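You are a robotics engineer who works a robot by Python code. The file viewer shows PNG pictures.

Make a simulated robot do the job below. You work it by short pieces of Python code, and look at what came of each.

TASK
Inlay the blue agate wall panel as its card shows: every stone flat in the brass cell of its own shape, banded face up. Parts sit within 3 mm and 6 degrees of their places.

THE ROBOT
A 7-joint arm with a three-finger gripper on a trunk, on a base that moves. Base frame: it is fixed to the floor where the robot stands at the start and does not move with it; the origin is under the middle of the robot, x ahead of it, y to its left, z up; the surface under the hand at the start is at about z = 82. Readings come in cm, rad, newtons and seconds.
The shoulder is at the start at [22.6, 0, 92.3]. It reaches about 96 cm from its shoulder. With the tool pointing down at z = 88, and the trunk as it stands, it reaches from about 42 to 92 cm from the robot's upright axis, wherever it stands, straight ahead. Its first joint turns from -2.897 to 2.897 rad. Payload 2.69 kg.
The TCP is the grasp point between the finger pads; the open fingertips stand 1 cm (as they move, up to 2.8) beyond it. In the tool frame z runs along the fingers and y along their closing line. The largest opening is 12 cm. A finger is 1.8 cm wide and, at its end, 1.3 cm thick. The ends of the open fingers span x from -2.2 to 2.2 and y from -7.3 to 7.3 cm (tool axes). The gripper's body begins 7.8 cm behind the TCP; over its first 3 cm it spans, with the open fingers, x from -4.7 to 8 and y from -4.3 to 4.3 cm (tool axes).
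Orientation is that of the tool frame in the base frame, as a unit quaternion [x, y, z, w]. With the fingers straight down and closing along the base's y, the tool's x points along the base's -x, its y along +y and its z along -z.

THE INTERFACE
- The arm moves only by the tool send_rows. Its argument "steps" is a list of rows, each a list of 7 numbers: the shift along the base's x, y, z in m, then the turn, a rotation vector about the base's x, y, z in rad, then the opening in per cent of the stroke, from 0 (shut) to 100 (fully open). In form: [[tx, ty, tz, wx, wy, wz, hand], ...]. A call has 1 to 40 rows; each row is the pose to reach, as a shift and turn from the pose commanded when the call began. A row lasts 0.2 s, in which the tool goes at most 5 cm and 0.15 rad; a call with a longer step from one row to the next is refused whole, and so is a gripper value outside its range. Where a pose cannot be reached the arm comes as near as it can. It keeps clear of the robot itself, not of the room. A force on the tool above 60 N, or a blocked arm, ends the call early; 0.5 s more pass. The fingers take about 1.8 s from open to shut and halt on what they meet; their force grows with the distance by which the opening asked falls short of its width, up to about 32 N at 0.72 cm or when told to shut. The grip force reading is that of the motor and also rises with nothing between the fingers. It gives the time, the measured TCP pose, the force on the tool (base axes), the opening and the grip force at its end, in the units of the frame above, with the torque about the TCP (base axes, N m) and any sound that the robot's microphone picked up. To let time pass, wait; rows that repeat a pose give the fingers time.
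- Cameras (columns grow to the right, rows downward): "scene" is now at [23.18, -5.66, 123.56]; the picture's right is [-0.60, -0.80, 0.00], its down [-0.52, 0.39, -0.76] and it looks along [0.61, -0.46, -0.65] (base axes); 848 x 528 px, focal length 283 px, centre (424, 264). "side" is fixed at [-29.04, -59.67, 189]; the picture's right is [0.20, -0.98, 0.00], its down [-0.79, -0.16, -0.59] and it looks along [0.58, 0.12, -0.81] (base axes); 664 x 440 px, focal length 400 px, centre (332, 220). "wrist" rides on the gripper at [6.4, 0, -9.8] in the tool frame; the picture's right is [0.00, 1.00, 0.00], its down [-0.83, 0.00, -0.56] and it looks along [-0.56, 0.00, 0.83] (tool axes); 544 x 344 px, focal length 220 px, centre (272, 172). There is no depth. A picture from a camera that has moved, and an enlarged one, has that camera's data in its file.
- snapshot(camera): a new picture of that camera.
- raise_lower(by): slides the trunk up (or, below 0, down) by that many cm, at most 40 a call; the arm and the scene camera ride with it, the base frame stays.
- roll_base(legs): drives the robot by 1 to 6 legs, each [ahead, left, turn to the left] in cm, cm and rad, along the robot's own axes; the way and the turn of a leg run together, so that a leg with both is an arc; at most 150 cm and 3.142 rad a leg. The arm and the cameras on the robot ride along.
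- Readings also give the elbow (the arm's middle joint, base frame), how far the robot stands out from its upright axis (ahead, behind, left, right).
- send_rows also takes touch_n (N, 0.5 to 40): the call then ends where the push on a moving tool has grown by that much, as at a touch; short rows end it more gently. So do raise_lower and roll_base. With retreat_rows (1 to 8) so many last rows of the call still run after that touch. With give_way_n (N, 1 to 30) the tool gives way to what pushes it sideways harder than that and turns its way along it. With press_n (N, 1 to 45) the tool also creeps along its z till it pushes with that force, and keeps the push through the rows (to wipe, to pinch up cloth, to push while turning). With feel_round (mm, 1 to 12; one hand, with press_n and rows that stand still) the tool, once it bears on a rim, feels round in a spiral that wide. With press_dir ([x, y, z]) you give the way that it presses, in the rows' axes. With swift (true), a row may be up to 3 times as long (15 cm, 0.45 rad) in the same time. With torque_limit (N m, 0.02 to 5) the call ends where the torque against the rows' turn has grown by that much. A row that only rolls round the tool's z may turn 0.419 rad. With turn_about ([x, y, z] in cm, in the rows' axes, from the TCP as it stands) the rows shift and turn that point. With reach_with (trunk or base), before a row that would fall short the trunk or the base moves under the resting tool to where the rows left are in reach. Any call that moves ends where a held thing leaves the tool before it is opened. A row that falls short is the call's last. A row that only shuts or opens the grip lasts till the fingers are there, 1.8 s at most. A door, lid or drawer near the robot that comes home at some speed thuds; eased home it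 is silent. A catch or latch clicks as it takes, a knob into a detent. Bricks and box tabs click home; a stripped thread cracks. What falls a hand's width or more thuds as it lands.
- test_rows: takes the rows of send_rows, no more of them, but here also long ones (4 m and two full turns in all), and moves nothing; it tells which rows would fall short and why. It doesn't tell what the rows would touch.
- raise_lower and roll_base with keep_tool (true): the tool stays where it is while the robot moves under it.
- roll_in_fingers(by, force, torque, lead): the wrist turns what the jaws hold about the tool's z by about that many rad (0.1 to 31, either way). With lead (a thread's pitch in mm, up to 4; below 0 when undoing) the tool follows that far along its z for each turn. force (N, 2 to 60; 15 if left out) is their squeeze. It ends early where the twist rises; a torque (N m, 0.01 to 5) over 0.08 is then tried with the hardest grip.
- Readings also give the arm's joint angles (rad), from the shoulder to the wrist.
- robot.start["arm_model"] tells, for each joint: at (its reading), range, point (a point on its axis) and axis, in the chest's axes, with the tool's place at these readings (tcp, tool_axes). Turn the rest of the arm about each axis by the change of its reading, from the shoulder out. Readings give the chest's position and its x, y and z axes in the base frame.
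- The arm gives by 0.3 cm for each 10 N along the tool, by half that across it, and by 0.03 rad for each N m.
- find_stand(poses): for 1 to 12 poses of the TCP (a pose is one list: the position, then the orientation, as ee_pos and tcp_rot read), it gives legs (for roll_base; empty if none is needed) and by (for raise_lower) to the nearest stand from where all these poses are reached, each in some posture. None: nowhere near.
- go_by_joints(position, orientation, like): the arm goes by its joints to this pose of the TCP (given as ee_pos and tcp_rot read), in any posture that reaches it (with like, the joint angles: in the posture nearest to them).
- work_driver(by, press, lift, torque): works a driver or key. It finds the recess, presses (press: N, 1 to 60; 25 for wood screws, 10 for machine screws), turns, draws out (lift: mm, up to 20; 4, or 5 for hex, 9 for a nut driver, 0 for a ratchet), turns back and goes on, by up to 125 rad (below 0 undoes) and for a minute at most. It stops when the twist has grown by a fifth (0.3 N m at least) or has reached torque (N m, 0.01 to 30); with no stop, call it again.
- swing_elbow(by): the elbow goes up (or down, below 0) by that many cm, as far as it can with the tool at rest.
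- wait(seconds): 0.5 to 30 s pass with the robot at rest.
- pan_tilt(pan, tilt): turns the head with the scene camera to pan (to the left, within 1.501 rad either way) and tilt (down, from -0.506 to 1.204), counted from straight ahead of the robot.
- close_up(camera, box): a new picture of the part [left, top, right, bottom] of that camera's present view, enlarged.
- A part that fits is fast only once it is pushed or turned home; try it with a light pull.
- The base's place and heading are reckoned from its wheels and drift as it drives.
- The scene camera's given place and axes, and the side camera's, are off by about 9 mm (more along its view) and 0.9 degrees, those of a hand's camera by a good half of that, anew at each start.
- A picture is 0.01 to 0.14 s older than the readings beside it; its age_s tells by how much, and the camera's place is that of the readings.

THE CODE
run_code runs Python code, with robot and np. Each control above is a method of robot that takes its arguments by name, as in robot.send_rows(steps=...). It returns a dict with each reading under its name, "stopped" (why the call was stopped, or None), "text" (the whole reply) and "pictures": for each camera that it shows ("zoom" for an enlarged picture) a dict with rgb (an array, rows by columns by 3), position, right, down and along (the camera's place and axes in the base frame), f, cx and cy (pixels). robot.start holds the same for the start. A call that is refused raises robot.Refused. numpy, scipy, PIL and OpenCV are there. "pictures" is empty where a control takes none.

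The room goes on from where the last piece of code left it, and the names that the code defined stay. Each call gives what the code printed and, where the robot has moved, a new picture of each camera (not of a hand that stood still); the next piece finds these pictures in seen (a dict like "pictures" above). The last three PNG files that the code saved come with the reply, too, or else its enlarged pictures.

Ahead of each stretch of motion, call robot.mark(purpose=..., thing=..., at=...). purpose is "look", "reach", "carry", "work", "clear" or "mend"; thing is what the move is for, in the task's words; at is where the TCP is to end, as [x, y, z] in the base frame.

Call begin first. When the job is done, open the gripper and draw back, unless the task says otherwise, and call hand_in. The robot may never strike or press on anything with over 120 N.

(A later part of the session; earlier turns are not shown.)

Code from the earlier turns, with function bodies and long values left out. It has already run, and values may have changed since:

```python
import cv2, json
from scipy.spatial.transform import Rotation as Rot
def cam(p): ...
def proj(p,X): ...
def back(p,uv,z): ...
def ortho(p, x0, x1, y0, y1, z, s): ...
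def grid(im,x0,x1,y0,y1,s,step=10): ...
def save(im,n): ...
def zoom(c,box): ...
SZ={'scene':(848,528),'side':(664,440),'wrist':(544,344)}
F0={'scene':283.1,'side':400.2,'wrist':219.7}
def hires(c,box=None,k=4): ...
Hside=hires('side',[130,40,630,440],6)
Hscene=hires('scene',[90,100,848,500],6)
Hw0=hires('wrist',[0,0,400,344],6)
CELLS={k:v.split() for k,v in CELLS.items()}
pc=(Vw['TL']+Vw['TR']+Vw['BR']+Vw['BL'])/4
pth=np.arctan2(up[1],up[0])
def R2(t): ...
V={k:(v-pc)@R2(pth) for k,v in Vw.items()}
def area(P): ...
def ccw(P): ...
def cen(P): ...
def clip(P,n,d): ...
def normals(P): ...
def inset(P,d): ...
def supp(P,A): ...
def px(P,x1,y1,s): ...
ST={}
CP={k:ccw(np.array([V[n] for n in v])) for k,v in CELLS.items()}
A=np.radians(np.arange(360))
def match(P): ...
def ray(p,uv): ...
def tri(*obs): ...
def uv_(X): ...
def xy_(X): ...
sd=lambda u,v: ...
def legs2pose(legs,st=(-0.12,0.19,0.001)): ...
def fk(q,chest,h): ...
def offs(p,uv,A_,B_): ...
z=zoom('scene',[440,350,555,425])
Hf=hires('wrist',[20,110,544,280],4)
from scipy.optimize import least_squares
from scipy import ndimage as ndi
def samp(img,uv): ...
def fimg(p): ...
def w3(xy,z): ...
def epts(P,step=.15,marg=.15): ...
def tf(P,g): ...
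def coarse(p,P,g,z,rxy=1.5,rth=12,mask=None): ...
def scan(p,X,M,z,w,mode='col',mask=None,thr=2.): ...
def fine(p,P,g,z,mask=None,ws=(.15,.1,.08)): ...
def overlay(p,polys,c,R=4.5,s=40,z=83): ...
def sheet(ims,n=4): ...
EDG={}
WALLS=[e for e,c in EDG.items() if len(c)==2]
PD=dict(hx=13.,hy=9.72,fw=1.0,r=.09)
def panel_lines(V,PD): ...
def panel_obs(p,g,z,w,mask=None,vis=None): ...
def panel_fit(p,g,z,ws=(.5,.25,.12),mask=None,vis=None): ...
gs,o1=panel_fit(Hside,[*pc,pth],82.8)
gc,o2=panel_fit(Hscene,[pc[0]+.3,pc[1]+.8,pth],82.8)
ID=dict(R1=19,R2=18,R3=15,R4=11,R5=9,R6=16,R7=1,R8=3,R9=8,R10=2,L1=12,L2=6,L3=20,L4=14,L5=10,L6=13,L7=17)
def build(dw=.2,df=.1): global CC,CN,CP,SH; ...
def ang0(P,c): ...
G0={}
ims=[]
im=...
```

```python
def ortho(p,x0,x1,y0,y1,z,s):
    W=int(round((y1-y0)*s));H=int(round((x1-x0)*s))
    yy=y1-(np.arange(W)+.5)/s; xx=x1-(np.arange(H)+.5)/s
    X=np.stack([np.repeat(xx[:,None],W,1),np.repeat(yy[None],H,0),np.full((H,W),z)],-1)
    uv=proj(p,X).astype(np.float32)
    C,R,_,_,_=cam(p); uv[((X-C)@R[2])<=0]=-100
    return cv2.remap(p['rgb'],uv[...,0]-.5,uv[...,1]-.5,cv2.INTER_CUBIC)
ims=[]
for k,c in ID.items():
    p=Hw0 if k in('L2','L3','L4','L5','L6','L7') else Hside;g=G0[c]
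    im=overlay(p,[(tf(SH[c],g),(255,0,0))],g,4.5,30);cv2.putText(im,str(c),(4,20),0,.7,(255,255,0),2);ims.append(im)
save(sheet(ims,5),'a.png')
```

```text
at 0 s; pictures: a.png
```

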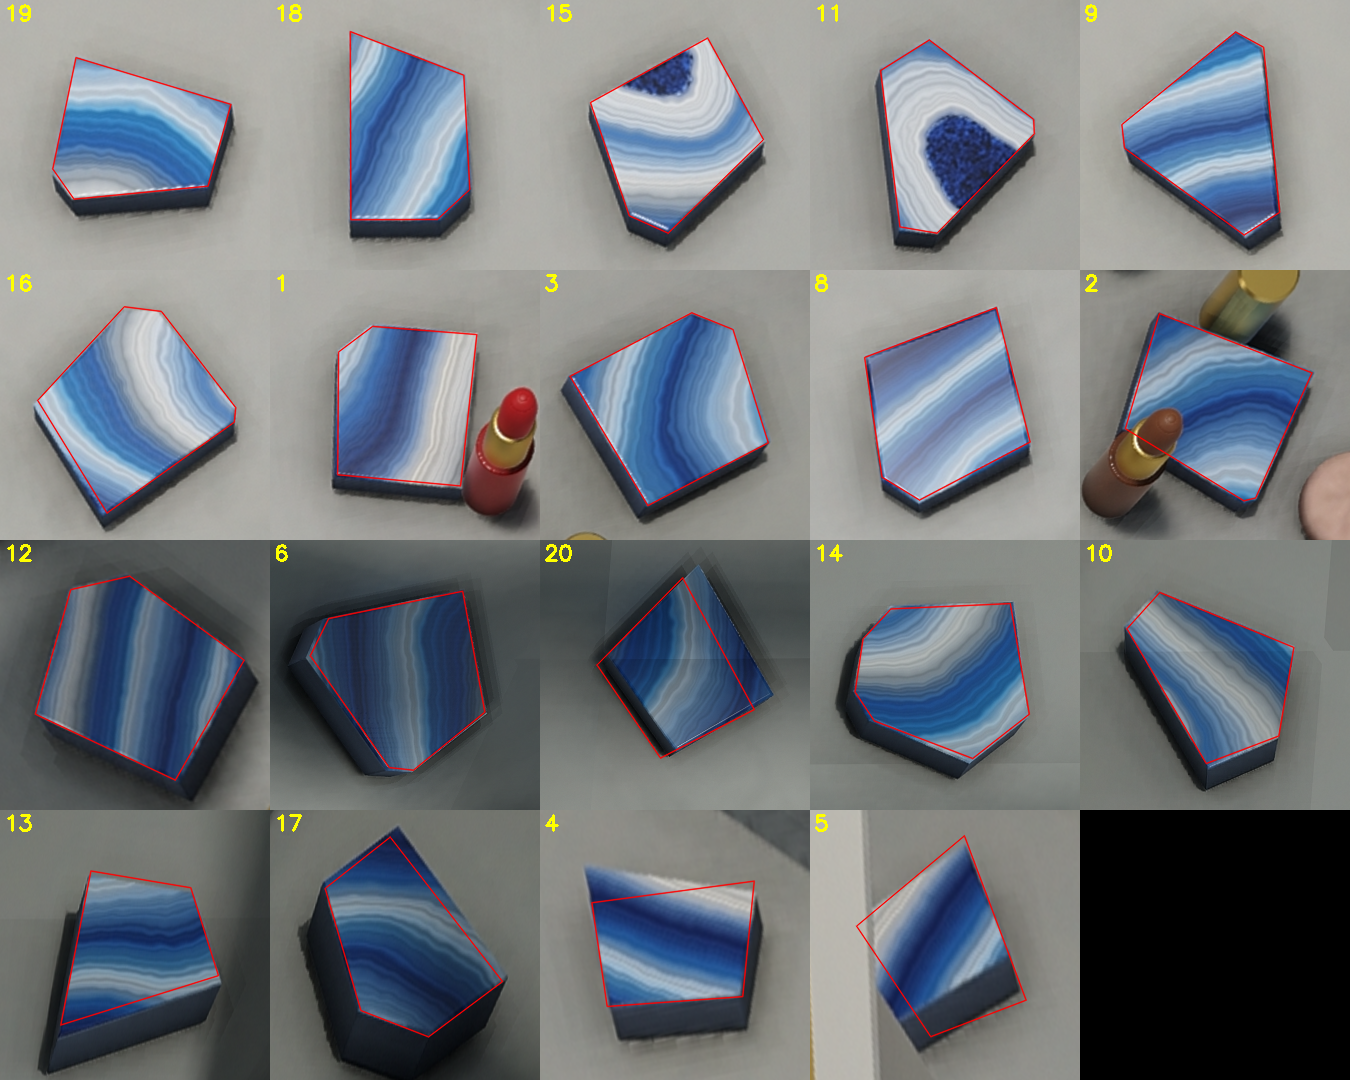

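```python
ID.update(B2=5,B1=4)
for k,c in ID.items(): G0[c]=np.array([*cen(ST[k]),ang0(ST[k],c)])
G0[4]=coarse(Hside,SH[4],[92.8,-20.2,0],83,.6,179)[0]
Hm2=px([(600,135),(680,98),(705,160),(636,218),(614,216),(596,170)],110,25,18);G0[7]=np.array([*cen(Hm2),ang0(Hm2,7)])
print(G0[4],G0[5],G0[7])
def rect(x0,x1,y0,y1): return np.array([[x0,y0],[x1,y0],[x1,y1],[x0,y1]],float)
def inter(P,Q):
    N,L=normals(Q)
    for q,n in zip(Q,N):
        if len(P)<3: return 0.
        P=clip(P,n,q@n)
    return abs(area(P)) if len(P)>2 else 0.
def fingers(w,t=1.3): return [rect(.4,2.2,w/2,w/2+t),rect(-2.2,-.4,w/2,w/2+t),rect(-.9,.9,-w/2-t,-w/2)]
def grasps(c):
    P=SH[c];N,L=normals(P);out=[]
    for e in range(len(P)):
        if L[e]<2.2: continue
        ph=np.arctan2(N[e,1],N[e,0])-np.pi/2;Q=P@R2(ph);a,b=sorted([Q[e,0],Q[(e+1)%len(P),0]]);best=None
        for x0 in np.arange(-1.3,1.31,.05):
            ov=min(b-x0,x0-a)-.4
            if ov<.55: continue
            def low(x0):
                K=clip(clip(Q,np.array([1.,0]),x0+.9),np.array([-1.,0]),-(x0-.9));i=K[:,1].argmin();return K[i]
            k=low(x0);al=0
            Nq,_=normals(Q)
            for dx in(-.25,.25):
                k2=low(x0+dx)
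                if abs(abs(k2[0]-x0-dx)-.9)<1e-6:
                    j=np.abs(((k2-Q)*Nq).sum(1)).argmin();al=max(al,np.degrees(np.arccos(-Nq[j,1])))
            sup=min(min(b,x0+2.2)-k[0],k[0]-max(a,x0-2.2))
            if sup<.4: continue
            cost=(al/15)**2+(.5*(x0+k[0])/.9)**2*.6+max(0,1.1-ov)*2+max(0,1-sup)*2+.1*x0*x0
            w=Q[e,1]-k[1]
            if best is None or cost<best['cost']: best=dict(e=e,ph=ph,o=R2(ph)@np.array([x0,(Q[e,1]+k[1])/2]),w=w,al=al,cost=cost,x0=x0,kx=k[0],ov=ov)
        if best and best['cost']<4.5:
            F=[tf(f,[*(best['o']+CC[c]),ph]) for f in fingers(best['w'],1.6)]
            best['cov']=[d for d in SH if d!=c and any(inter(f,SH[d]+CC[d])>0 for f in F)];out.append(best)
    return sorted(out,key=lambda g:g['cost'])
GR={c:grasps(c) for c in SH}
wrap=lambda a:(a+np.pi)%(2*np.pi)-np.pi
for c in SH:
    print(c,'turn %.2f'%wrap(pth-G0[c][2]))
    for g in GR[c]: print('    e%d cost %.1f w %.1f al %.0f x0 %.1f ov %.1f pick %.2f place %.2f'%(g['e'],g['cost'],g['w'],g['al'],g['x0'],g['ov'],wrap(G0[c][2]+g['ph']),wrap(pth+g['ph'])),g['cov'])
```

```text
[ 92.5        -20.           2.19911486] [ 88.96398467 -31.06321839   4.53785606] [101.18467066 -10.93612545   5.30580093]
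1 turn 2.62
    e3 cost 0.0 w 5.1 al 1 x0 0.4 ov 1.2 pick 1.49 place -2.17 [5]
    e2 cost 0.2 w 4.4 al 6 x0 -0.4 ov 1.5 pick -0.00 place 2.62 [2]
    e4 cost 0.2 w 4.4 al 6 x0 0.4 ov 1.7 pick 3.04 place -0.62 [2]
    e0 cost 0.4 w 5.1 al 1 x0 0.2 ov 1.1 pick -1.64 place 0.98 [5, 6]
2 turn -0.24
    e2 cost 0.3 w 5.2 al 8 x0 0.4 ov 1.5 pick 2.73 place 2.49 [1, 3, 7]
    e4 cost 0.4 w 5.3 al 8 x0 -0.1 ov 1.1 pick -0.28 place -0.52 [1, 3, 6]
    e0 cost 0.5 w 4.5 al 10 x0 0.4 ov 1.3 pick 1.03 place 0.79 [1, 6]
    e3 cost 0.5 w 4.5 al 10 x0 -0.4 ov 2.0 pick -1.93 place -2.17 [6]
3 turn -2.72
    e4 cost 0.0 w 5.0 al 0 x0 -0.4 ov 1.4 pick 2.06 place -0.66 [2, 4, 7]
    e2 cost 0.0 w 5.0 al 0 x0 0.4 ov 1.1 pick -1.08 place 2.49 [2, 4, 8]
    e3 cost 0.6 w 5.5 al 0 x0 0.6 ov 1.7 pick 0.55 place -2.17 [7, 8]
    e0 cost 0.9 w 5.3 al 14 x0 0.4 ov 1.3 pick -2.83 place 0.74 [2, 7]
4 turn -2.81
    e1 cost 0.1 w 3.7 al 3 x0 -0.4 ov 1.8 pick -0.93 place 2.55 [3]
    e3 cost 0.1 w 3.7 al 3 x0 0.4 ov 1.6 pick 2.15 place -0.66 [3]
    e0 cost 0.5 w 5.3 al 0 x0 -0.5 ov 1.5 pick -2.73 place 0.74 [8]
    e2 cost 0.9 w 5.2 al 14 x0 -0.2 ov 1.1 pick 0.65 place -2.15 [3, 8]
5 turn 1.14
    e0 cost 0.2 w 5.5 al 0 x0 0.3 ov 1.7 pick 0.17 place 1.31 [1, 9]
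    e1 cost 0.8 w 4.2 al 13 x0 -0.4 ov 1.5 pick 1.64 place 2.78 [6]
    e3 cost 0.8 w 4.2 al 13 x0 0.4 ov 1.9 pick -1.74 place -0.60 [6]
    e2 cost 1.8 w 5.5 al 19 x0 0.1 ov 1.1 pick 2.98 place -2.16 [1, 6, 9]
6 turn -0.99
    e3 cost 0.0 w 5.5 al 0 x0 0.3 ov 1.8 pick -1.36 place -2.35 [2, 9, 10]
    e1 cost 0.2 w 5.7 al 0 x0 0.3 ov 1.1 pick 2.26 place 1.27 [1, 2, 7, 9, 10]
    e5 cost 0.6 w 5.4 al 0 x0 0.6 ov 1.4 pick 0.62 place -0.37 [1, 3, 5, 7]
    e2 cost 0.6 w 5.4 al 0 x0 -0.6 ov 1.4 pick -2.95 place 2.34 [1, 2, 5, 7]
7 turn 0.37
    e4 cost 0.0 w 5.8 al 0 x0 0.1 ov 1.1 pick -2.78 place -2.41 [3, 8, 10, 11]
    e3 cost 0.2 w 5.4 al 0 x0 0.2 ov 1.6 pick 2.28 place 2.65 [6, 8, 10]
    e0 cost 0.3 w 6.0 al 0 x0 0.0 ov 0.9 pick -0.14 place 0.23 [3, 6, 8, 10, 11]
    e6 cost 1.4 w 5.3 al 18 x0 0.4 ov 1.6 pick -1.17 place -0.80 [6, 8]
8 turn -2.54
    e0 cost 0.2 w 4.9 al 6 x0 -0.4 ov 1.9 pick -2.89 place 0.85 [4, 12]
    e2 cost 0.2 w 4.9 al 6 x0 0.4 ov 1.2 pick 0.15 place -2.40 [4, 12]
    e1 cost 0.2 w 4.9 al 7 x0 0.4 ov 1.9 pick -1.21 place 2.53 [7]
    e4 cost 0.2 w 4.9 al 7 x0 -0.4 ov 1.1 pick 2.05 place -0.49 [7, 12]
9 turn -2.77
    e2 cost 0.0 w 5.6 al 0 x0 -0.0 ov 1.7 pick -0.89 place 2.62 [10, 13]
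    e4 cost 0.0 w 5.4 al 0 x0 -0.2 ov 2.0 pick 0.94 place -1.83 [5, 13, 14]
    e0 cost 0.0 w 5.0 al 1 x0 0.4 ov 2.0 pick -3.05 place 0.47 [5, 6, 13]
10 turn 1.45
    e1 cost 0.0 w 4.5 al 0 x0 0.1 ov 2.1 pick 0.52 place 1.97 [5, 6, 9, 11]
    e4 cost 0.2 w 4.7 al 0 x0 0.3 ov 1.4 pick -1.97 place -0.52 [7, 9, 11]
    e2 cost 1.5 w 5.9 al 0 x0 0.1 ov 0.8 pick 1.92 place -2.91 [6, 7, 9, 11, 14]
11 turn -1.27
    e1 cost 0.0 w 5.1 al 0 x0 0.0 ov 1.7 pick 2.35 place 1.08 [7, 10, 15]
    e5 cost 0.0 w 4.9 al 0 x0 -0.1 ov 2.1 pick 0.10 place -1.17 [10, 12, 15, 16]
    e3 cost 0.1 w 5.6 al 0 x0 0.1 ov 1.6 pick -2.24 place 2.77 [10, 12, 14]
12 turn -0.14
    e2 cost 0.6 w 5.3 al 11 x0 0.4 ov 1.8 pick -2.16 place -2.30 [8, 16]
    e0 cost 0.6 w 5.3 al 11 x0 -0.4 ov 1.9 pick 1.17 place 1.04 [8, 16]
    e4 cost 0.9 w 6.0 al 14 x0 -0.4 ov 1.4 pick -0.24 place -0.37 [11, 16]
    e1 cost 0.9 w 6.0 al 14 x0 0.4 ov 1.6 pick 2.66 place 2.53 [11]
13 turn -2.49
    e2 cost 0.0 w 4.8 al 0 x0 0.2 ov 1.6 pick -0.18 place -2.67 [9, 17]
    e3 cost 0.1 w 4.6 al 0 x0 0.1 ov 2.0 pick 1.88 place -0.61 [14]
    e1 cost 3.4 w 4.6 al 27 x0 0.1 ov 1.1 pick -1.73 place 2.06 [14, 17]
    e0 cost 4.4 w 5.0 al 29 x0 -0.1 ov 0.8 pick -2.83 place 0.97 [9, 14, 17]
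14 turn -2.25
    e1 cost 0.0 w 5.6 al 0 x0 -0.0 ov 1.4 pick -3.01 place 1.03 [9, 10, 17, 18]
    e2 cost 0.2 w 5.1 al 0 x0 0.2 ov 1.5 pick -1.56 place 2.47 [11, 13, 15, 17]
    e0 cost 0.8 w 5.6 al 0 x0 -0.2 ov 0.8 pick 2.20 place -0.05 [11, 13, 15, 17, 18]
    e6 cost 1.6 w 5.3 al 0 x0 -0.5 ov 0.9 pick 1.17 place -1.08 [13, 15, 17]
15 turn -0.99
    e2 cost 0.5 w 4.9 al 10 x0 -0.4 ov 1.5 pick -2.65 place 2.65 [14, 16]
    e4 cost 0.5 w 5.0 al 10 x0 0.4 ov 1.1 pick 0.32 place -0.67 [11, 14, 16]
    e1 cost 0.7 w 4.9 al 0 x0 0.7 ov 1.4 pick 2.34 place 1.35 [11, 18, 19]
    e3 cost 1.1 w 4.7 al 16 x0 0.4 ov 1.7 pick -1.07 place -2.07 [11, 19]
16 turn 1.98
    e0 cost 0.2 w 5.4 al 6 x0 -0.4 ov 1.1 pick -2.47 place -0.49 [15, 19]
    e3 cost 0.2 w 5.4 al 6 x0 0.3 ov 1.1 pick 0.56 place 2.54 [15]
    e2 cost 0.6 w 5.0 al 12 x0 -0.4 ov 1.3 pick -0.73 place 1.24 [12, 20]
    e4 cost 0.6 w 5.0 al 12 x0 0.4 ov 2.0 pick 2.20 place -2.10 [12, 20]
17 turn 1.92
    e4 cost 0.2 w 4.3 al 0 x0 0.2 ov 2.4 pick -2.51 place -0.59 [14, 18]
    e3 cost 0.8 w 6.1 al 1 x0 0.0 ov 0.8 pick 2.18 place -2.18 [13, 14]
    e0 cost 1.5 w 6.1 al 1 x0 0.1 ov 0.6 pick -0.93 place 0.99 [13, 18]
    e1 cost 2.1 w 4.2 al 22 x0 0.4 ov 1.7 pick 0.26 place 2.18 [18]
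18 turn 0.98
    e0 cost 0.1 w 3.9 al 3 x0 0.4 ov 2.7 pick -0.00 place 0.98 [14]
    e3 cost 0.1 w 3.9 al 3 x0 -0.3 ov 1.1 pick -3.09 place -2.11 [14, 17]
    e4 cost 0.2 w 5.8 al 0 x0 -0.4 ov 1.1 pick -1.94 place -0.96 [14, 17, 19]
    e1 cost 3.1 w 5.9 al 21 x0 -0.1 ov 0.6 pick 1.57 place 2.55 [15, 17, 19]
19 turn 2.83
    e1 cost 0.1 w 5.3 al 4 x0 -0.1 ov 1.1 pick -0.21 place 2.62 [16, 18, 20]
    e0 cost 0.8 w 4.5 al 0 x0 -0.7 ov 1.5 pick -1.87 place 0.96 [15, 16]
    e4 cost 1.4 w 5.3 al 4 x0 0.0 ov 0.6 pick 2.86 place -0.59 [15, 18, 20]
    e3 cost 2.2 w 4.2 al 22 x0 -0.4 ov 1.5 pick 1.66 place -1.79 [15]
20 turn -1.15
    e3 cost 0.2 w 3.8 al 6 x0 -0.4 ov 1.2 pick 0.62 place -0.52 [19]
    e1 cost 0.2 w 3.8 al 6 x0 0.4 ov 1.5 pick -2.62 place 2.52 [19]
    e2 cost 0.4 w 4.8 al 0 x0 0.4 ov 1.6 pick -0.75 place -1.90 [16]
    e0 cost 1.5 w 4.7 al 18 x0 0.2 ov 1.1 pick 2.07 place 0.93 [16, 19]
at 0 s; pictures: none, as the robot has not moved
```

```python
LOG=[];cur=robot.start
def upd(r):
    global cur;cur=r;LOG.append({k:v for k,v in r.items() if k!='pictures'});return r
def Rpsi(ps): return Rot.from_rotvec([0,0,ps]).as_matrix()@np.diag([-1.,1,-1])
def Rcur(r=None): return Rot.from_quat((r or cur)['tcp_rot']).as_matrix()
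def psi_of(R): return np.arctan2(-R[0,1],R[1,1])
def show(r=None):
    r=r or cur;R=Rcur(r)
    print('t',r['clock'],'pos',r['ee_pos'],'psi %.4f'%psi_of(R),'tilt',R[:2,2].round(4),'F',r['force'],'w',r['grip_width'],'gf',r['grasp_force'],'q',r['joint angles'],'elb',r['elbow'],'trunk',r['trunk travel left (down, up)'],'stop',r['stopped'])
    ex=[k for k in r if k not in robot.start]
    if ex: print({k:r[k] for k in ex})
HAND=100.
def sm(t): t=np.clip(t,0,1);return t*t*(3-2*t)
def curve(W,rad=5):
    W=[np.array(w,float) for w in W];out=[W[0]]
    for a,b,c in zip(W,W[1:],W[2:]):
        la,lc=np.linalg.norm(b-a),np.linalg.norm(c-b)
        p=b+(a-b)*min(rad/la,.5 if a is not W[0] else .7);q=b+(c-b)*min(rad/lc,.5 if c is not W[-1] else .8)
        out+=[(1-t)**2*p+2*t*(1-t)*b+t*t*q for t in np.linspace(0,1,25)]
    out=np.array(out+[W[-1]]);s=np.r_[0,np.cumsum(np.linalg.norm(np.diff(out,axis=0),axis=1)+1e-9)]
    t=np.linspace(0,s[-1],600);return np.stack([np.interp(t,s,out[:,i]) for i in range(3)],1),t
def plan(via,dpsi,hand=None,turn=(0,0),hs=(0,0),v=4.,v0=1.2,v1=.8,rad=5,acc=1.1):
    # turn/hs: path length (cm) kept free of turning / finger motion at the start and at the end
    p0=np.array(cur['ee_pos']);P,s=curve([p0]+list(via),rad);L=s[-1]
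    def ramp(a,b):
        u=np.clip((s-a)/max(L-a-b,1e-6),0,1);return .5*u+.5*sm(u)
    ps=dpsi*ramp(*turn);h1=HAND if hand is None else hand;hd=HAND+(h1-HAND)*ramp(*hs)
    ds=np.diff(s);vm=np.minimum(v,np.minimum(.14*ds/np.maximum(abs(np.diff(ps)),1e-9),11*ds/np.maximum(abs(np.diff(hd)),1e-9)))
    vm[0]=min(vm[0],v0);vm[-1]=min(vm[-1],v1)
    for i in range(1,len(vm)): vm[i]=min(vm[i],np.sqrt(vm[i-1]**2+2*acc*ds[i]))
    for i in range(len(vm)-2,-1,-1): vm[i]=min(vm[i],np.sqrt(vm[i+1]**2+2*acc*ds[i]))
    T=np.r_[0,np.cumsum(ds/vm)];n=int(np.ceil(T[-1]));tt=np.arange(1,n+1)*T[-1]/n
    f=lambda y:np.interp(tt,T,y)
    return np.stack([f(P[:,0]),f(P[:,1]),f(P[:,2]),psi_of(Rcur())+f(ps),f(hd)],1)
def rows_of(Pl):
    p0=np.array(cur['ee_pos']);R0=Rcur();ps0=psi_of(R0);tilt=Rot.from_matrix(Rpsi(ps0)@R0.T).as_rotvec();rows=[]
    for i,r in enumerate(Pl):
        d=r[3]-ps0;w=(Rot.from_rotvec([0,0,d])*Rot.from_rotvec(tilt*min(1,(i+1)/min(4,len(Pl))))).as_rotvec()
        if abs(w[2]-d)>1: n=np.linalg.norm(w);w=w*(n-2*np.pi)/n
        rows.append([float(a) for a in (*((r[:3]-p0)/100),*w,r[4])])
    return rows
def run(Pl,**kw):
    global HAND
    r=upd(robot.send_rows(steps=rows_of(Pl),**kw));HAND=float(Pl[-1][4]);show();return r
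def test(Pl): print(len(Pl),'rows:',robot.test_rows(steps=rows_of(Pl))['text'])
def mark(pu,th,at): robot.mark(purpose=pu,thing=th,at=[round(float(a),1) for a in at])
def gpose(c,gr,g): return tf(gr['o'],g),wrap(g[2]+gr['ph'])
def getgr(c,e): return [g for g in GR[c] if g['e']==e][0]
c=20;gr=getgr(c,3);xy,ps=gpose(c,gr,G0[c]);print(xy,ps)
mark('reach','stone for cell 20',[*xy,91])
r=upd(robot.raise_lower(by=11,keep_tool=True));show()
Pl=plan([[*xy,95],[*xy,91]],wrap(ps-psi_of(Rcur())),hand=(gr['w']+2)/12*100);test(Pl)
```

```text
[55.39667082 10.08140178] 0.6232421044398215
t 2.2 pos [53.65, 17.82, 103.14] psi -0.0000 tilt [0. 0.] F [0.1, 0.1, 0.8] w 12.02 gf 0.0 q [0.59, 1.855, -1.059, 2.07, -1.059, 1.852, -1.511] elb [52.68, -16.43, 114.91] trunk [-61.0, 0.3] stop None
7 rows: every row is in reach
at 2 s; pictures: scene, wrist, side
```

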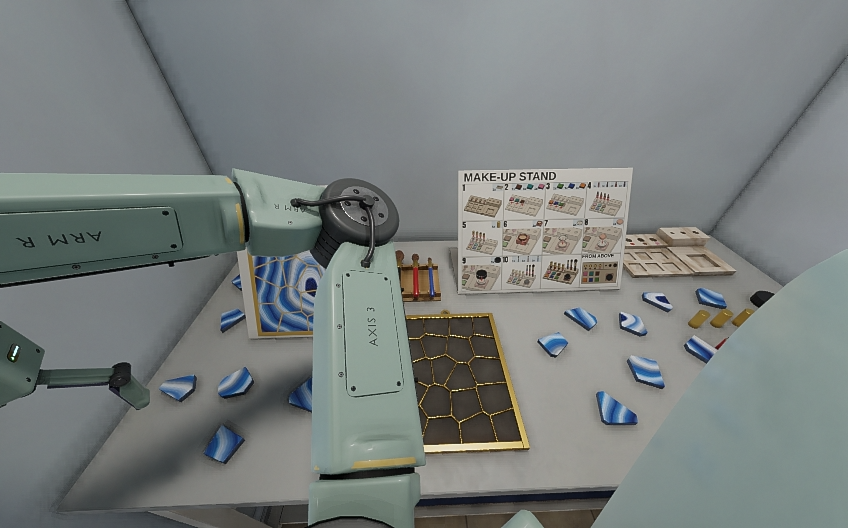

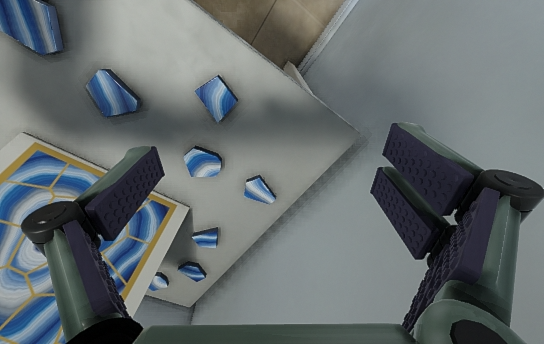

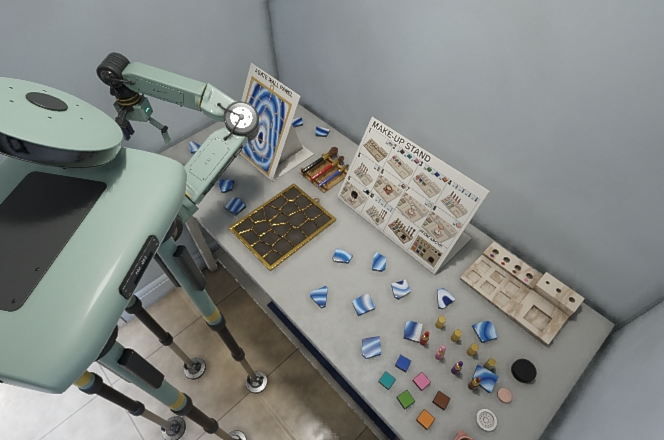

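```python
def rel(p,r=None):
    r=r or cur;R=Rcur(r);C,Rc,*_=cam(p);return ((C-np.array(r['ee_pos']))@R).round(3),(Rc@R).round(4).tolist()
print(rel(seen['wrist']),cur['tcp_rot'])
run(Pl);print(cur['tcp_rot'],rel(cur['pictures']['wrist']))
def hires(c,box=None,k=4):
    W,H=SZ[c]
    if box is None: box=[0,0,W,H]
    l,t,r,b=[int(v) for v in box]; l=max(l,0);t=max(t,0);r=min(r,W);b=min(b,H)
    tw,th=W/k,H/k
    out=np.zeros(((b-t)*k,(r-l)*k,3),np.uint8); best=np.full(out.shape[:2],-1e9,np.float32)
    nx=max(1,int(np.ceil((r-l)/tw-.001)));ny=max(1,int(np.ceil((b-t)/th-.001)))
    xs=np.linspace(l,r-tw,nx) if nx>1 else [min(max((l+r-tw)/2,0),W-tw)]
    ys=np.linspace(t,b-th,ny) if ny>1 else [min(max((t+b-th)/2,0),H-th)]
    f=F0[c]*k;cx=(W/2-l)*k;cy=(H/2-t)*k
    U,V_=np.meshgrid(np.arange(out.shape[1],dtype=np.float32)+.5,np.arange(out.shape[0],dtype=np.float32)+.5)
    for y in ys:
        for x in xs:
            z=zoom(c,[x,y,x+tw,y+th]);s=z['f']/f
            u=(U-cx)*s+z['cx'];v=(V_-cy)*s+z['cy']
            d=np.minimum(np.minimum(u,W-u),np.minimum(v,H-v));m=(d>best)&(d>-6)
            im=cv2.remap(z['rgb'],(u-.5).astype(np.float32),(v-.5).astype(np.float32),cv2.INTER_LINEAR,borderMode=cv2.BORDER_REPLICATE)
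            out[m]=im[m];best[m]=d[m]
    p={a:z[a] for a in ['position','right','down','along']}
    p.update(rgb=out,f=f,cx=cx,cy=cy,cam=c,ee=np.array(cur['ee_pos']),Rt=Rcur(),w=cur['grip_width'],q=cur['joint angles'])
    return p
Hw0.update(ee=np.array(robot.start['ee_pos']),Rt=Rcur(robot.start),w=12.02)
W1=hires('wrist',None,3);save(W1['rgb'],'a.png')
```

```text
(array([ 6.39, -0.04, -9.8 ]), [[0.0045, 1.0, -0.0011], [-0.8309, 0.0032, -0.5565], [-0.5565, 0.0034, 0.8309]]) [0.0, 1.0, 0.0, 0.0]
t 4.1 pos [55.46, 10.01, 91.03] psi 0.6239 tilt [-0.0025  0.0013] F [-0.1, 0.1, -0.6] w 5.75 gf 0.0 q [0.866, 1.691, -1.272, 2.288, -1.279, 1.71, -2.306] elb [48.23, -24.82, 108.4] trunk [-61.0, 0.3] stop None
{"joints allow a turn about the tool's z of": [5.411, -0.698]}
Traceback (most recent call last):
  File "code17", line 5, in <module>
    run(Pl);print(cur['tcp_rot'],rel(cur['pictures']['wrist']))
                                     ~~~~~~~~~~~~~~~^^^^^^^^^
KeyError: 'wrist'
at 4 s; pictures: scene, wrist, side
```

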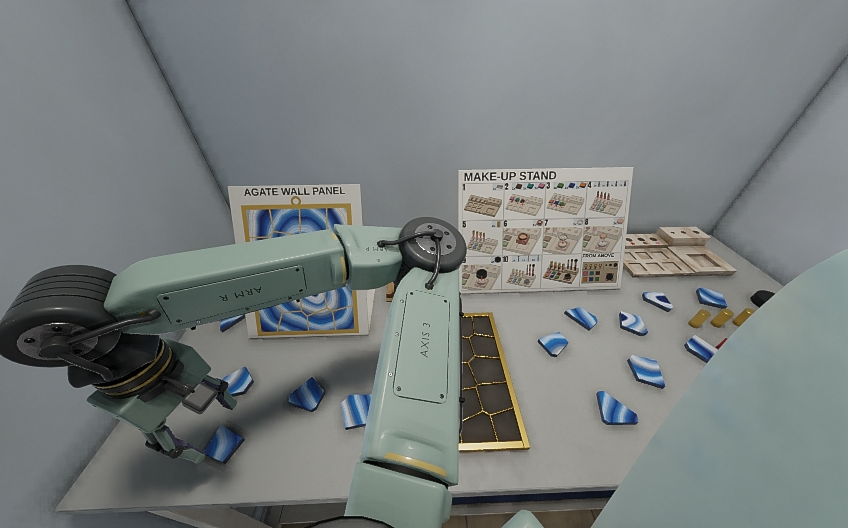

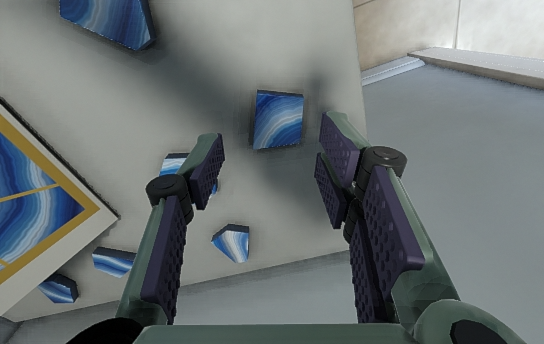

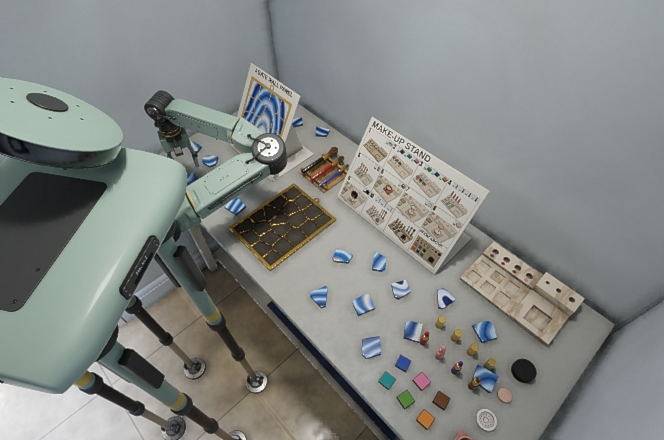

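```python
print(cur['tcp_rot'],rel(seen['wrist']))
CMD=np.array([*Pl[-1][:3],Pl[-1][3]]);print(CMD)
def hires(c,box=None,k=4):
    W,H=SZ[c]
    if box is None: box=[0,0,W,H]
    l,t,r,b=[int(v) for v in box]; l=max(l,0);t=max(t,0);r=min(r,W);b=min(b,H)
    tw,th=W/k,H/k
    out=np.zeros(((b-t)*k,(r-l)*k,3),np.uint8); best=np.full(out.shape[:2],-1e9,np.float32)
    nx=max(1,int(np.ceil((r-l)/tw-.001)));ny=max(1,int(np.ceil((b-t)/th-.001)))
    xs=np.linspace(l,r-tw,nx) if nx>1 else [min(max((l+r-tw)/2,0),W-tw)]
    ys=np.linspace(t,b-th,ny) if ny>1 else [min(max((t+b-th)/2,0),H-th)]
    f=F0[c]*k;cx=(W/2-l)*k;cy=(H/2-t)*k
    U,V_=np.meshgrid(np.arange(out.shape[1],dtype=np.float32)+.5,np.arange(out.shape[0],dtype=np.float32)+.5)
    for y in ys:
        for x in xs:
            z=zoom(c,[x,y,x+tw,y+th]);s=z['f']/f
            u=(U-cx)*s+z['cx'];v=(V_-cy)*s+z['cy']
            d=np.minimum(np.minimum(u,W-u),np.minimum(v,H-v));m=(d>best)&(d>-6)
            im=cv2.remap(z['rgb'],(u-.5).astype(np.float32),(v-.5).astype(np.float32),cv2.INTER_LINEAR,borderMode=cv2.BORDER_REPLICATE)
            out[m]=im[m];best[m]=d[m]
    p={a:z[a] for a in ['position','right','down','along']}
    p.update(rgb=out,f=f,cx=cx,cy=cy,cam=c,ee=np.array(cur['ee_pos']),Rt=Rcur(),w=cur['grip_width'],q=cur['joint angles'],cmd=CMD.copy(),chest=cur['chest position'],h=cur['robot x, y, heading'][2])
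    return p
Hw0.update(ee=np.array(robot.start['ee_pos']),Rt=Rcur(robot.start),w=12.02)
W1=hires('wrist',None,3);save(W1['rgb'],'a.png')
for l in LOG: 
    _,_,t,R=fk(np.array(l['joint angles']),np.array(l['chest position']),l['robot x, y, heading'][2]);print(t.round(2),psi_of(R).round(4),R[:2,2].round(4),l['chest position'],l['robot x, y, heading'])
print(rel(W1))
```

```text
[-0.307, 0.952, 0.001, -0.001] (array([ 6.414, -0.173, -9.802]), [[0.0052, 0.9999, 0.0018], [-0.8316, 0.0054, -0.5553], [-0.5553, 0.0014, 0.8316]])
[55.39667082 10.08140178 91.          0.6232421 ]
[ 53.79  17.86 103.02] -0.0006 [0.0011 0.001 ] [12.69, -0.01, 103.12] [-0.12, 0.19, 0.001]
[55.41 10.02 91.02] 0.6266 [-0.002   0.0028] [12.57, -0.05, 103.13] [-0.12, 0.19, 0.001]
(array([ 6.414, -0.173, -9.802]), [[0.0052, 0.9999, 0.0018], [-0.8316, 0.0054, -0.5553], [-0.5553, 0.0014, 0.8316]])
at 4 s; pictures: a.png
```

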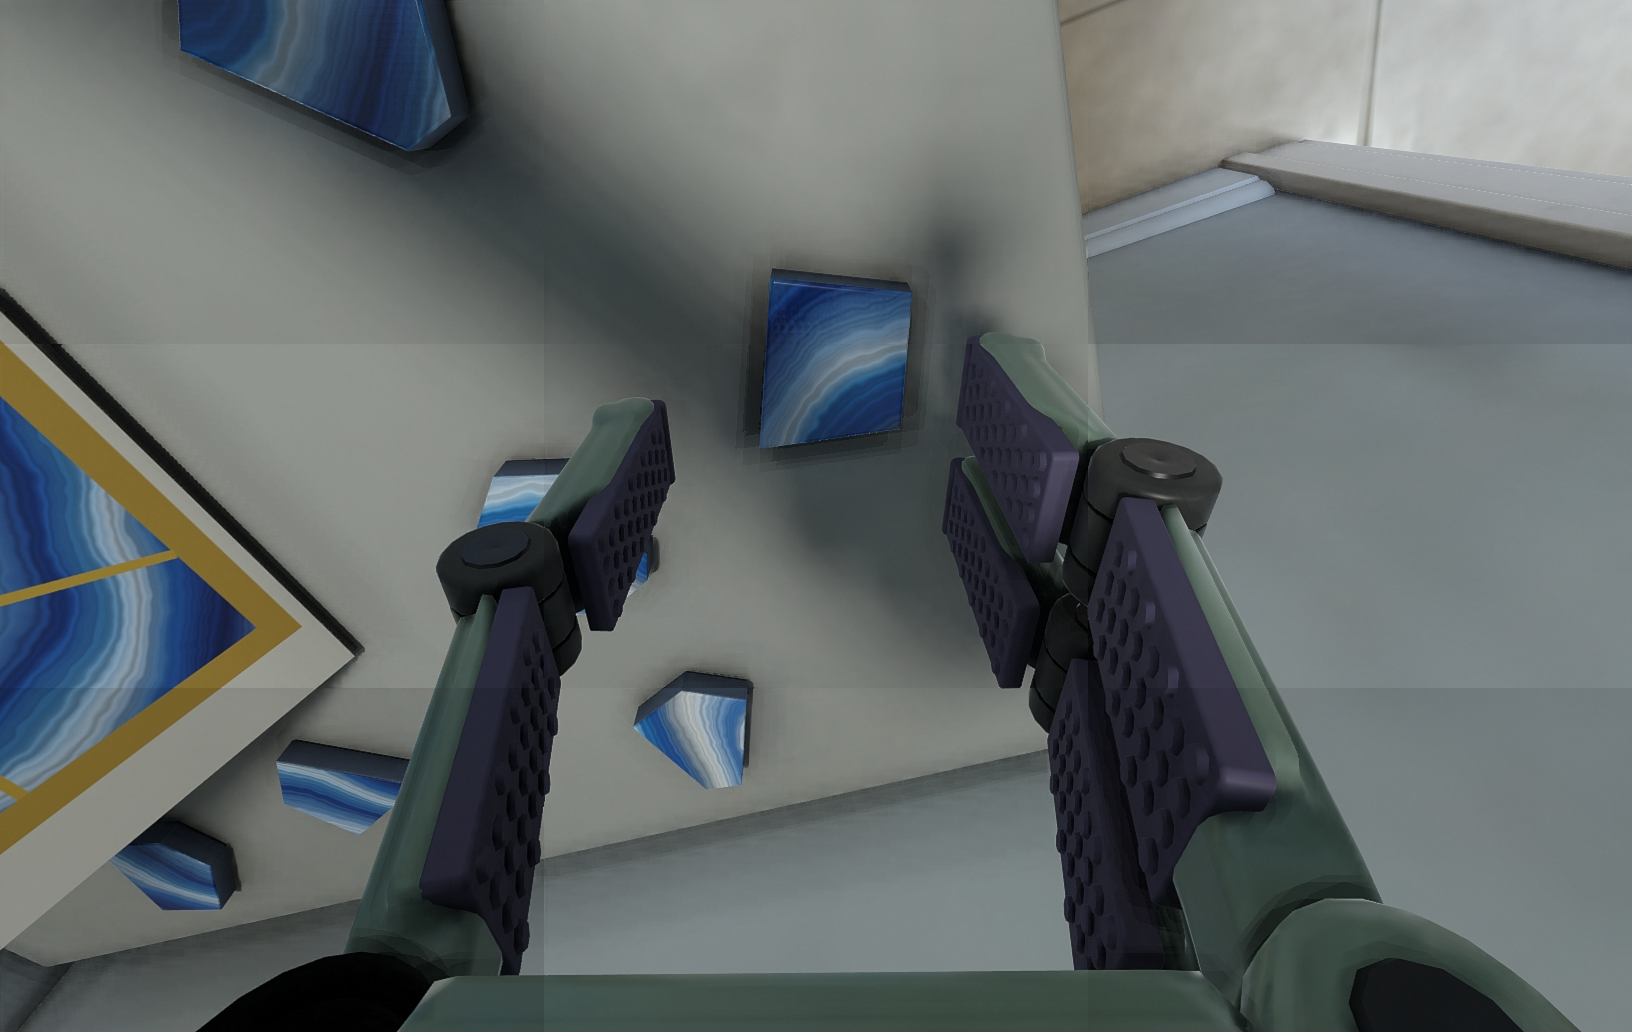

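```python
RC0=np.array([[0,1,0],[-.8309,0,-.5564],[-.5564,0,.8309]]);PC0=np.array([6.4,0,-9.8])
K=dict(wc=np.zeros(6),zt=83.1,h=1.1)
def toolpose(p):
    if 'tp' not in p:
        C,Rc,*_=cam(p);Rg=Rot.from_rotvec([0,0,0]).as_matrix()
        Rs=[p['Rt'],Rc.T@RC0@Rot.from_rotvec([0,0,.0045]).as_matrix().T if False else Rc.T@RCG];ps=[p['ee'],C-Rs[0]@PCG]
        if 'cmd' in p: Rs.append(Rpsi(p['cmd'][3]))
        p['tp']=(np.mean(ps,0),Rot.from_matrix(np.array(Rs)).mean().as_matrix())
    return p['tp']
RCG=Rot.from_matrix(np.array([rel(Hw0,robot.start)[1],rel(W1)[1],[[0.0045, 1.0, -0.0011], [-0.8309, 0.0032, -0.5565], [-0.5565, 0.0034, 0.8309]]])).mean().as_matrix() if False else None
M_=np.mean([rel(Hw0,robot.start)[1],rel(W1)[1],[[0.0045, 1.0, -0.0011], [-0.8309, 0.0032, -0.5565], [-0.5565, 0.0034, 0.8309]]],0);U_,_,Vt_=np.linalg.svd(M_);RCG=U_@Vt_;PCG=np.array([6.43,-.12,-9.79])
def toolpose(p):
    if 'tp' not in p:
        C,Rc,*_=cam(p);Rs=[p['Rt'],Rc.T@RCG];ps=[p['ee'],C-Rs[0]@PCG]
        if 'cmd' in p: Rs.append(Rpsi(p['cmd'][3]))
        U,_,Vt=np.linalg.svd(np.mean(Rs,0));p['tp']=(np.mean(ps,0),U@Vt)
    return p['tp']
def wcam(p,wc=None,dp=np.zeros(6),tp=None):
    wc=K['wc'] if wc is None else wc;t,R=tp or toolpose(p)
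    t=t+dp[:3];R=Rot.from_rotvec(dp[3:]).as_matrix()@R
    Rc=RCG@Rot.from_rotvec(wc[3:]).as_matrix().T@R.T
    return dict(rgb=p['rgb'],fl=fimg(p),f=p['f'],cx=p['cx'],cy=p['cy'],position=t+R@(PCG+wc[:3]),right=Rc[0],down=Rc[1],along=Rc[2])
def fcam(p,d):
    C,R,*_=cam(p);Rc=R@Rot.from_rotvec(d[3:]).as_matrix().T
    return dict(rgb=p['rgb'],fl=fimg(p),f=p['f'],cx=p['cx'],cy=p['cy'],position=C+d[:3],right=Rc[0],down=Rc[1],along=Rc[2])
TOOL=(np.zeros(3),np.eye(3))
def tipz(w): return 2.75 if w<8 else 1.
def fmask(p):
    if 'fm' not in p:
        q=wcam(p,tp=TOOL);m=np.zeros(p['rgb'].shape[:2],np.uint8);w=p['w']/2;t=tipz(p['w'])
        for x0,x1,sg in((.4,2.2,1),(-2.2,-.4,1),(-.9,.9,-1)):
            rc=lambda y0,y1,z,e:[[x,sg*y,z] for x in(x0-e,x1+e) for y in(y0,y1)]
            S=[rc(w-.06,w+1.45,t+.1,.12),rc(w-.1,w+1.5,t-3.4,.15),rc(w-.1,w+2.1,t-3.9,.3),rc(w-.3,w+2.1,t-5.6,.3),rc(1.6,4.2,-8,.3)]
            for a,b in zip(S,S[1:]): cv2.fillConvexPoly(m,cv2.convexHull(proj(q,np.array(a+b)).astype(np.int32)),1)
        m[int(p['cy']+(320-172)/219.7*p['f']):]=1;p['fm']=m
    m=p['fm']
    return lambda uv:m[np.clip(uv[...,1],0,m.shape[0]-1).astype(int),np.clip(uv[...,0],0,m.shape[1]-1).astype(int)]>0
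def coarse(p,P,g,z,rxy=1.5,rth=12,mask=None,h=1.1,st=1):
    s=20;C=cam(p)[0];kk=(C[2]-z)/(C[2]-z+h);R=int((5+rxy+(1-kk)*np.linalg.norm(C[:2]-g[:2]))*s);a=np.arange(-R,R+1)/s
    G=np.stack(np.meshgrid(a+g[0],a+g[1],indexing='ij'),-1)
    uv=proj(p,w3(G,z));im=samp(fimg(p),uv)
    if mask is not None: im[mask(uv)]=np.nan
    blue=np.nan_to_num(np.clip(((im[...,2]-im[...,0])/(im.sum(-1)+30)-.07)/.08,0,1)*np.clip((im[...,2]-45)/20,0,1))
    im=np.sqrt(np.maximum(im,0)+20)*20
    gx=np.nan_to_num(ndi.gaussian_filter(im,(1,1,0),order=(1,0,0)));gy=np.nan_to_num(ndi.gaussian_filter(im,(1,1,0),order=(0,1,0)))
    X,M,I=epts(P,.25);r=int(rxy*s);best=(-1e9,)
    for t in g[2]+np.radians(np.arange(-rth,rth+.1,st)):
        Xw=X@R2(t).T;Mr=M@R2(t).T;sc=0;ix=lambda Y:np.round(Y*s).astype(int)+R
        for e in np.unique(I):
            n=Mr[I==e][0];E=np.sqrt(np.maximum(np.linalg.norm(gx*n[0]+gy*n[1],axis=-1)-1.5*np.linalg.norm(gx*n[1]-gy*n[0],axis=-1),0));E=np.minimum(E,3.5);Y=Xw[I==e]
            for i,j in ix(Y): sc=sc+E[i-r:i+r+1,j-r:j+r+1]
            d=C[:2]-g[:2]-Y
            if (d[0]@n)*(1-kk)>.15:
                Y=Y+d*(1-kk)
                for i,j in ix(Y): sc=sc+.5*E[i-r:i+r+1,j-r:j+r+1]
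            for i,j in ix(Y+n*.17): sc=sc-3*blue[i-r:i+r+1,j-r:j+r+1]
        i,j=np.unravel_index(sc.argmax(),sc.shape)
        if sc[i,j]>best[0]: best=(sc[i,j],np.array([g[0]+(i-r)/s,g[1]+(j-r)/s,t]))
    return best[1],best[0]/len(X)
FPT=[(Hf,[(541,146),(579,264),(1490,53),(1449,180),(1431,230),(1401,333)],12.02),(W1,[(666,402),(674,478),(968,338),(957,425),(952,459),(942,531)],5.75)]
Hf.update(ee=Hw0['ee'],Rt=Hw0['Rt'],w=12.02)
def fpts(w,tz,dy,dx): return np.array([[.9-dx,-w/2-dy,tz],[-.9+dx,-w/2-dy,tz],[2.2-dx,w/2+dy,tz],[.4+dx,w/2+dy,tz],[-.4-dx,w/2+dy,tz],[-2.2+dx,w/2+dy,tz]])
def fres(x):
    o=[((proj(wcam(p,x[:6],tp=TOOL),fpts(w,x[6+i],x[8],x[9]))-np.array(u))/p['f']*660/1.5).ravel() for i,(p,u,w) in enumerate(FPT)]
    return np.r_[np.concatenate(o),x[:3]/.4,x[3:6]/.008,(x[6]-1)/.05,x[8]/.06,x[9]/.1]
r=least_squares(fres,np.r_[np.zeros(6),1,2.7,0,0]);print(r.x.round(3),r.fun.round(1));K['wc']=r.x[:6]
OBS=[];ims=[]
for p,cs in((Hw0,[20,6,14,10,13,17,12]),(W1,[20,10,6,13,17])):
    q=wcam(p);mk=fmask(p)
    for c in cs:
        g,sc=coarse(q,SH[c],G0[c],K['zt'],2 if c in(13,17) else 1.2,6,mk);g,o=fine(q,SH[c],g,K['zt'],mk);print(c,g.round(3),round(sc,2),round(o['grow'],3),o['n'].round(2),o['per'])
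        OBS.append(dict(p=p,c=c,uv=o['uv'],I=o['I'],g=g));ims.append(overlay(q,[(tf(SH[c],g),(255,0,0))],g,4.5,26,K['zt']))
save(sheet(ims,6),'a.png')
```

```text
[-2.260e-01  9.700e-02  4.100e-01 -7.000e-03  4.000e-03  1.000e-03
  9.940e-01  2.694e+00  3.100e-02 -4.000e-03] [ 0.7  0.7 -0.  -1.4 -0.   0.5 -0.   0.8  1.   0.4 -0.1 -0.8 -1.1 -0.6
  0.6  1.6 -0.1 -1.  -0.6 -0.1 -0.4  0.2 -0.  -0.3 -0.6  0.2  1.  -0.8
  0.5  0.1 -0.1  0.5 -0. ]
20 [55.683 10.762  0.506] 3.25 0.02 0.83 [-0.02, 0.01, -0.0, 0.06]
6 [55.315 -2.956  0.374] 3.54 -0.009 0.93 [0.02, 0.01, -0.0, 0.0, 0.05, -0.01]
14 [65.771  7.229  1.64 ] 3.91 0.017 0.91 [0.0, -0.0, 0.01, -0.04, -0.1, -0.05, 0.0]
10 [71.409 15.863  4.231] 3.84 -0.027 0.97 [0.07, -0.0, 0.08, -0.0, -0.0]
13 [83.77   4.979  1.885] 4.22 0.021 1.0 [-0.0, 0.0, -0.0, 0.0]
17 [95.329 -0.212  3.749] 3.18 0.05 0.74 [-0.01, 0.01, -0.0, -0.11, 0.0]
12 [47.208 -9.266  5.765] 2.1 0.005 0.53 [0.01, None, -0.0, 0.01, -0.0]
20 [55.498 10.704  0.522] 3.2 0.045 0.92 [-0.05, 0.01, -0.01, 0.01]
10 [71.217 15.821  4.234] 3.46 -0.018 0.91 [0.05, -0.01, 0.08, -0.0, -0.0]
6 [55.148 -2.896  0.374] 1.77 0.002 0.47 [None, None, -0.0, 0.0, -0.01, 0.01]
13 [83.577  4.975  1.886] 0.39 0.0 0.1 [-0.0, None, None, -0.0]
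17 [95.254 -0.156  3.746] 2.17 0.048 0.62 [-0.01, 0.0, 0.0, -0.04, -0.0]
at 4 s; pictures: a.png
```

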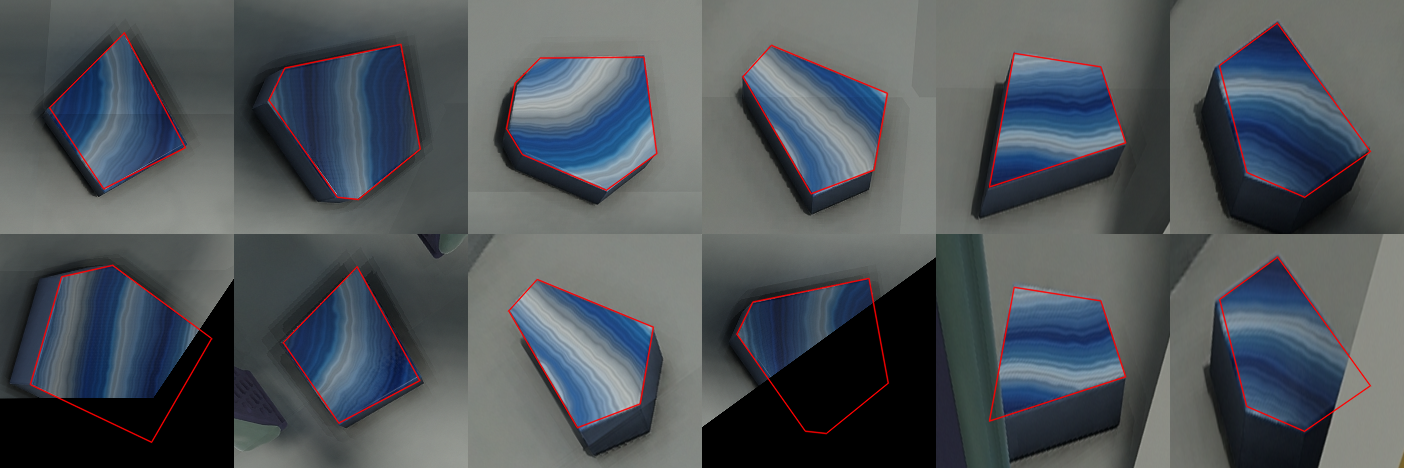

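```python
def tipz(w): return 2.8-(5.92-np.sqrt(5.92**2-(w/2-1.75)**2))
for o in OBS:
    if o['c'] in(13,10,17,14):
        q=wcam(o['p']);X,M,I=epts(SH[o['c']],.1,.3);X=tf(X,o['g']);M=M@R2(o['g'][2]).T;C=q['position'];sl=((C[:2]-X)*M).sum(1)/(C[2]-82);s_=sl>.6
        if s_.sum()>5:
            dd,ok,_=scan(q,X[s_],M[s_],K['zt']-1.1,.3);print(o['c'],'h',np.percentile(1.1+dd[ok]/sl[s_][ok],[25,50,75]).round(2))
def plan(via,dpsi,hand=None,turn=(0,0),hs=(0,0),v=4.,v0=1.2,v1=.8,rad=5,acc=1.1,start=None,h0=None):
    st=CMD if start is None else start;h0=HAND if h0 is None else h0
    P,s=curve([st[:3]]+list(via),rad);L=s[-1]
    def ramp(a,b):
        u=np.clip((s-a)/max(L-a-b,1e-6),0,1);return .5*u+.5*sm(u)
    ps=dpsi*ramp(*turn);h1=h0 if hand is None else hand;hd=h0+(h1-h0)*ramp(*hs)
    ds=np.diff(s);vm=np.minimum(v,np.minimum(.14*ds/np.maximum(abs(np.diff(ps)),1e-9),11*ds/np.maximum(abs(np.diff(hd)),1e-9)))
    vm[0]=min(vm[0],v0);vm[-1]=min(vm[-1],v1)
    for i in range(1,len(vm)): vm[i]=min(vm[i],np.sqrt(vm[i-1]**2+2*acc*ds[i]))
    for i in range(len(vm)-2,-1,-1): vm[i]=min(vm[i],np.sqrt(vm[i+1]**2+2*acc*ds[i]))
    T=np.r_[0,np.cumsum(ds/vm)];n=int(np.ceil(T[-1]));tt=np.arange(1,n+1)*T[-1]/n
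    f=lambda y:np.interp(tt,T,y)
    return np.stack([f(P[:,0]),f(P[:,1]),f(P[:,2]),st[3]+f(ps),f(hd)],1)
def rows_of(Pl): return [[float(a) for a in (*((r[:3]-CMD[:3])/100),0,0,r[3]-CMD[3],r[4])] for r in Pl]
def show(r=None):
    r=r or cur;R=Rcur(r)
    print('t',r['clock'],'pos',r['ee_pos'],'psi %.3f'%psi_of(R),'dev',(np.array(r['ee_pos'])-CMD[:3]).round(2),'%.3f'%wrap(psi_of(R)-CMD[3]),'tilt',R[:2,2].round(3),'F',r['force'],'w',r['grip_width'],'gf',r['grasp_force'],'q7',r['joint angles'][6],'elb',r['elbow'],'trunk',r['trunk travel left (down, up)'][1],'stop',r['stopped'])
    ex=[k for k in r if k not in robot.start and not k.startswith('joints allow')]
    if ex: print({k:r[k] for k in ex})
def run(Pl,**kw):
    global HAND,CMD
    r=upd(robot.send_rows(steps=rows_of(Pl),**kw));HAND=float(Pl[-1][4])
    if r['stopped']: CMD=np.array([*r['ee_pos'],psi_of(Rcur(r))])
    else: CMD=np.array(Pl[-1][:4],float);CMD[3]=wrap(CMD[3])
    show();return r
pct=lambda w:w/12*100
def descend_grip(c,gr,g,p,depth,sq=.45):
    # g: stone pose as seen in picture p; the step is taken relative to that picture's tool pose
    t,R=toolpose(p);xy,ps=gpose(c,gr,g);d=xy-t[:2];dps=wrap(ps-psi_of(R))
    z=CMD[2]+(K['zt']-depth+tipz(gr['w'])-t[2]);print('step',d.round(2),round(dps,3),round(z,2))
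    T=np.array([*(CMD[:2]+d),z]);mark('reach',f'stone for cell {c}',T)
    Pl=plan([T+[0,0,2.2],T],dps,turn=(0,2),v=2.2,v0=1.,v1=.35,rad=2,acc=.6)
    Pl=np.vstack([Pl,Pl[-1],np.r_[Pl[-1,:4],pct(gr['w']-sq)]]);return run(Pl)
g20=OBS[7]['g'];descend_grip(20,gr,g20,W1,.55)
W2=hires('wrist',[181,86,363,200],3);save(W2['rgb'],'a.png')
```

```text
14 h [1.16 1.18 1.19]
10 h [1.11 1.14 1.18]
13 h [1.13 1.13 1.13]
17 h [1.1  1.13 1.15]
10 h [1.1  1.13 1.15]
13 h [1.11 1.12 1.13]
17 h [1.14 1.15 1.17]
step [-0.35  0.54] -0.02 85.31
t 6.7 pos [55.24, 10.51, 85.32] psi 0.605 dev [ 0.19 -0.11  0.01] 0.002 tilt [0.002 0.001] F [0.8, -0.5, -0.2] w 3.97 gf 18.6 q7 -2.26 elb [48.63, -25.03, 105.84] trunk 0.3 stop None
{'mean force': [-0.16, 0.14, -0.25]}
at 7 s; pictures: scene, wrist, side, a.png
```

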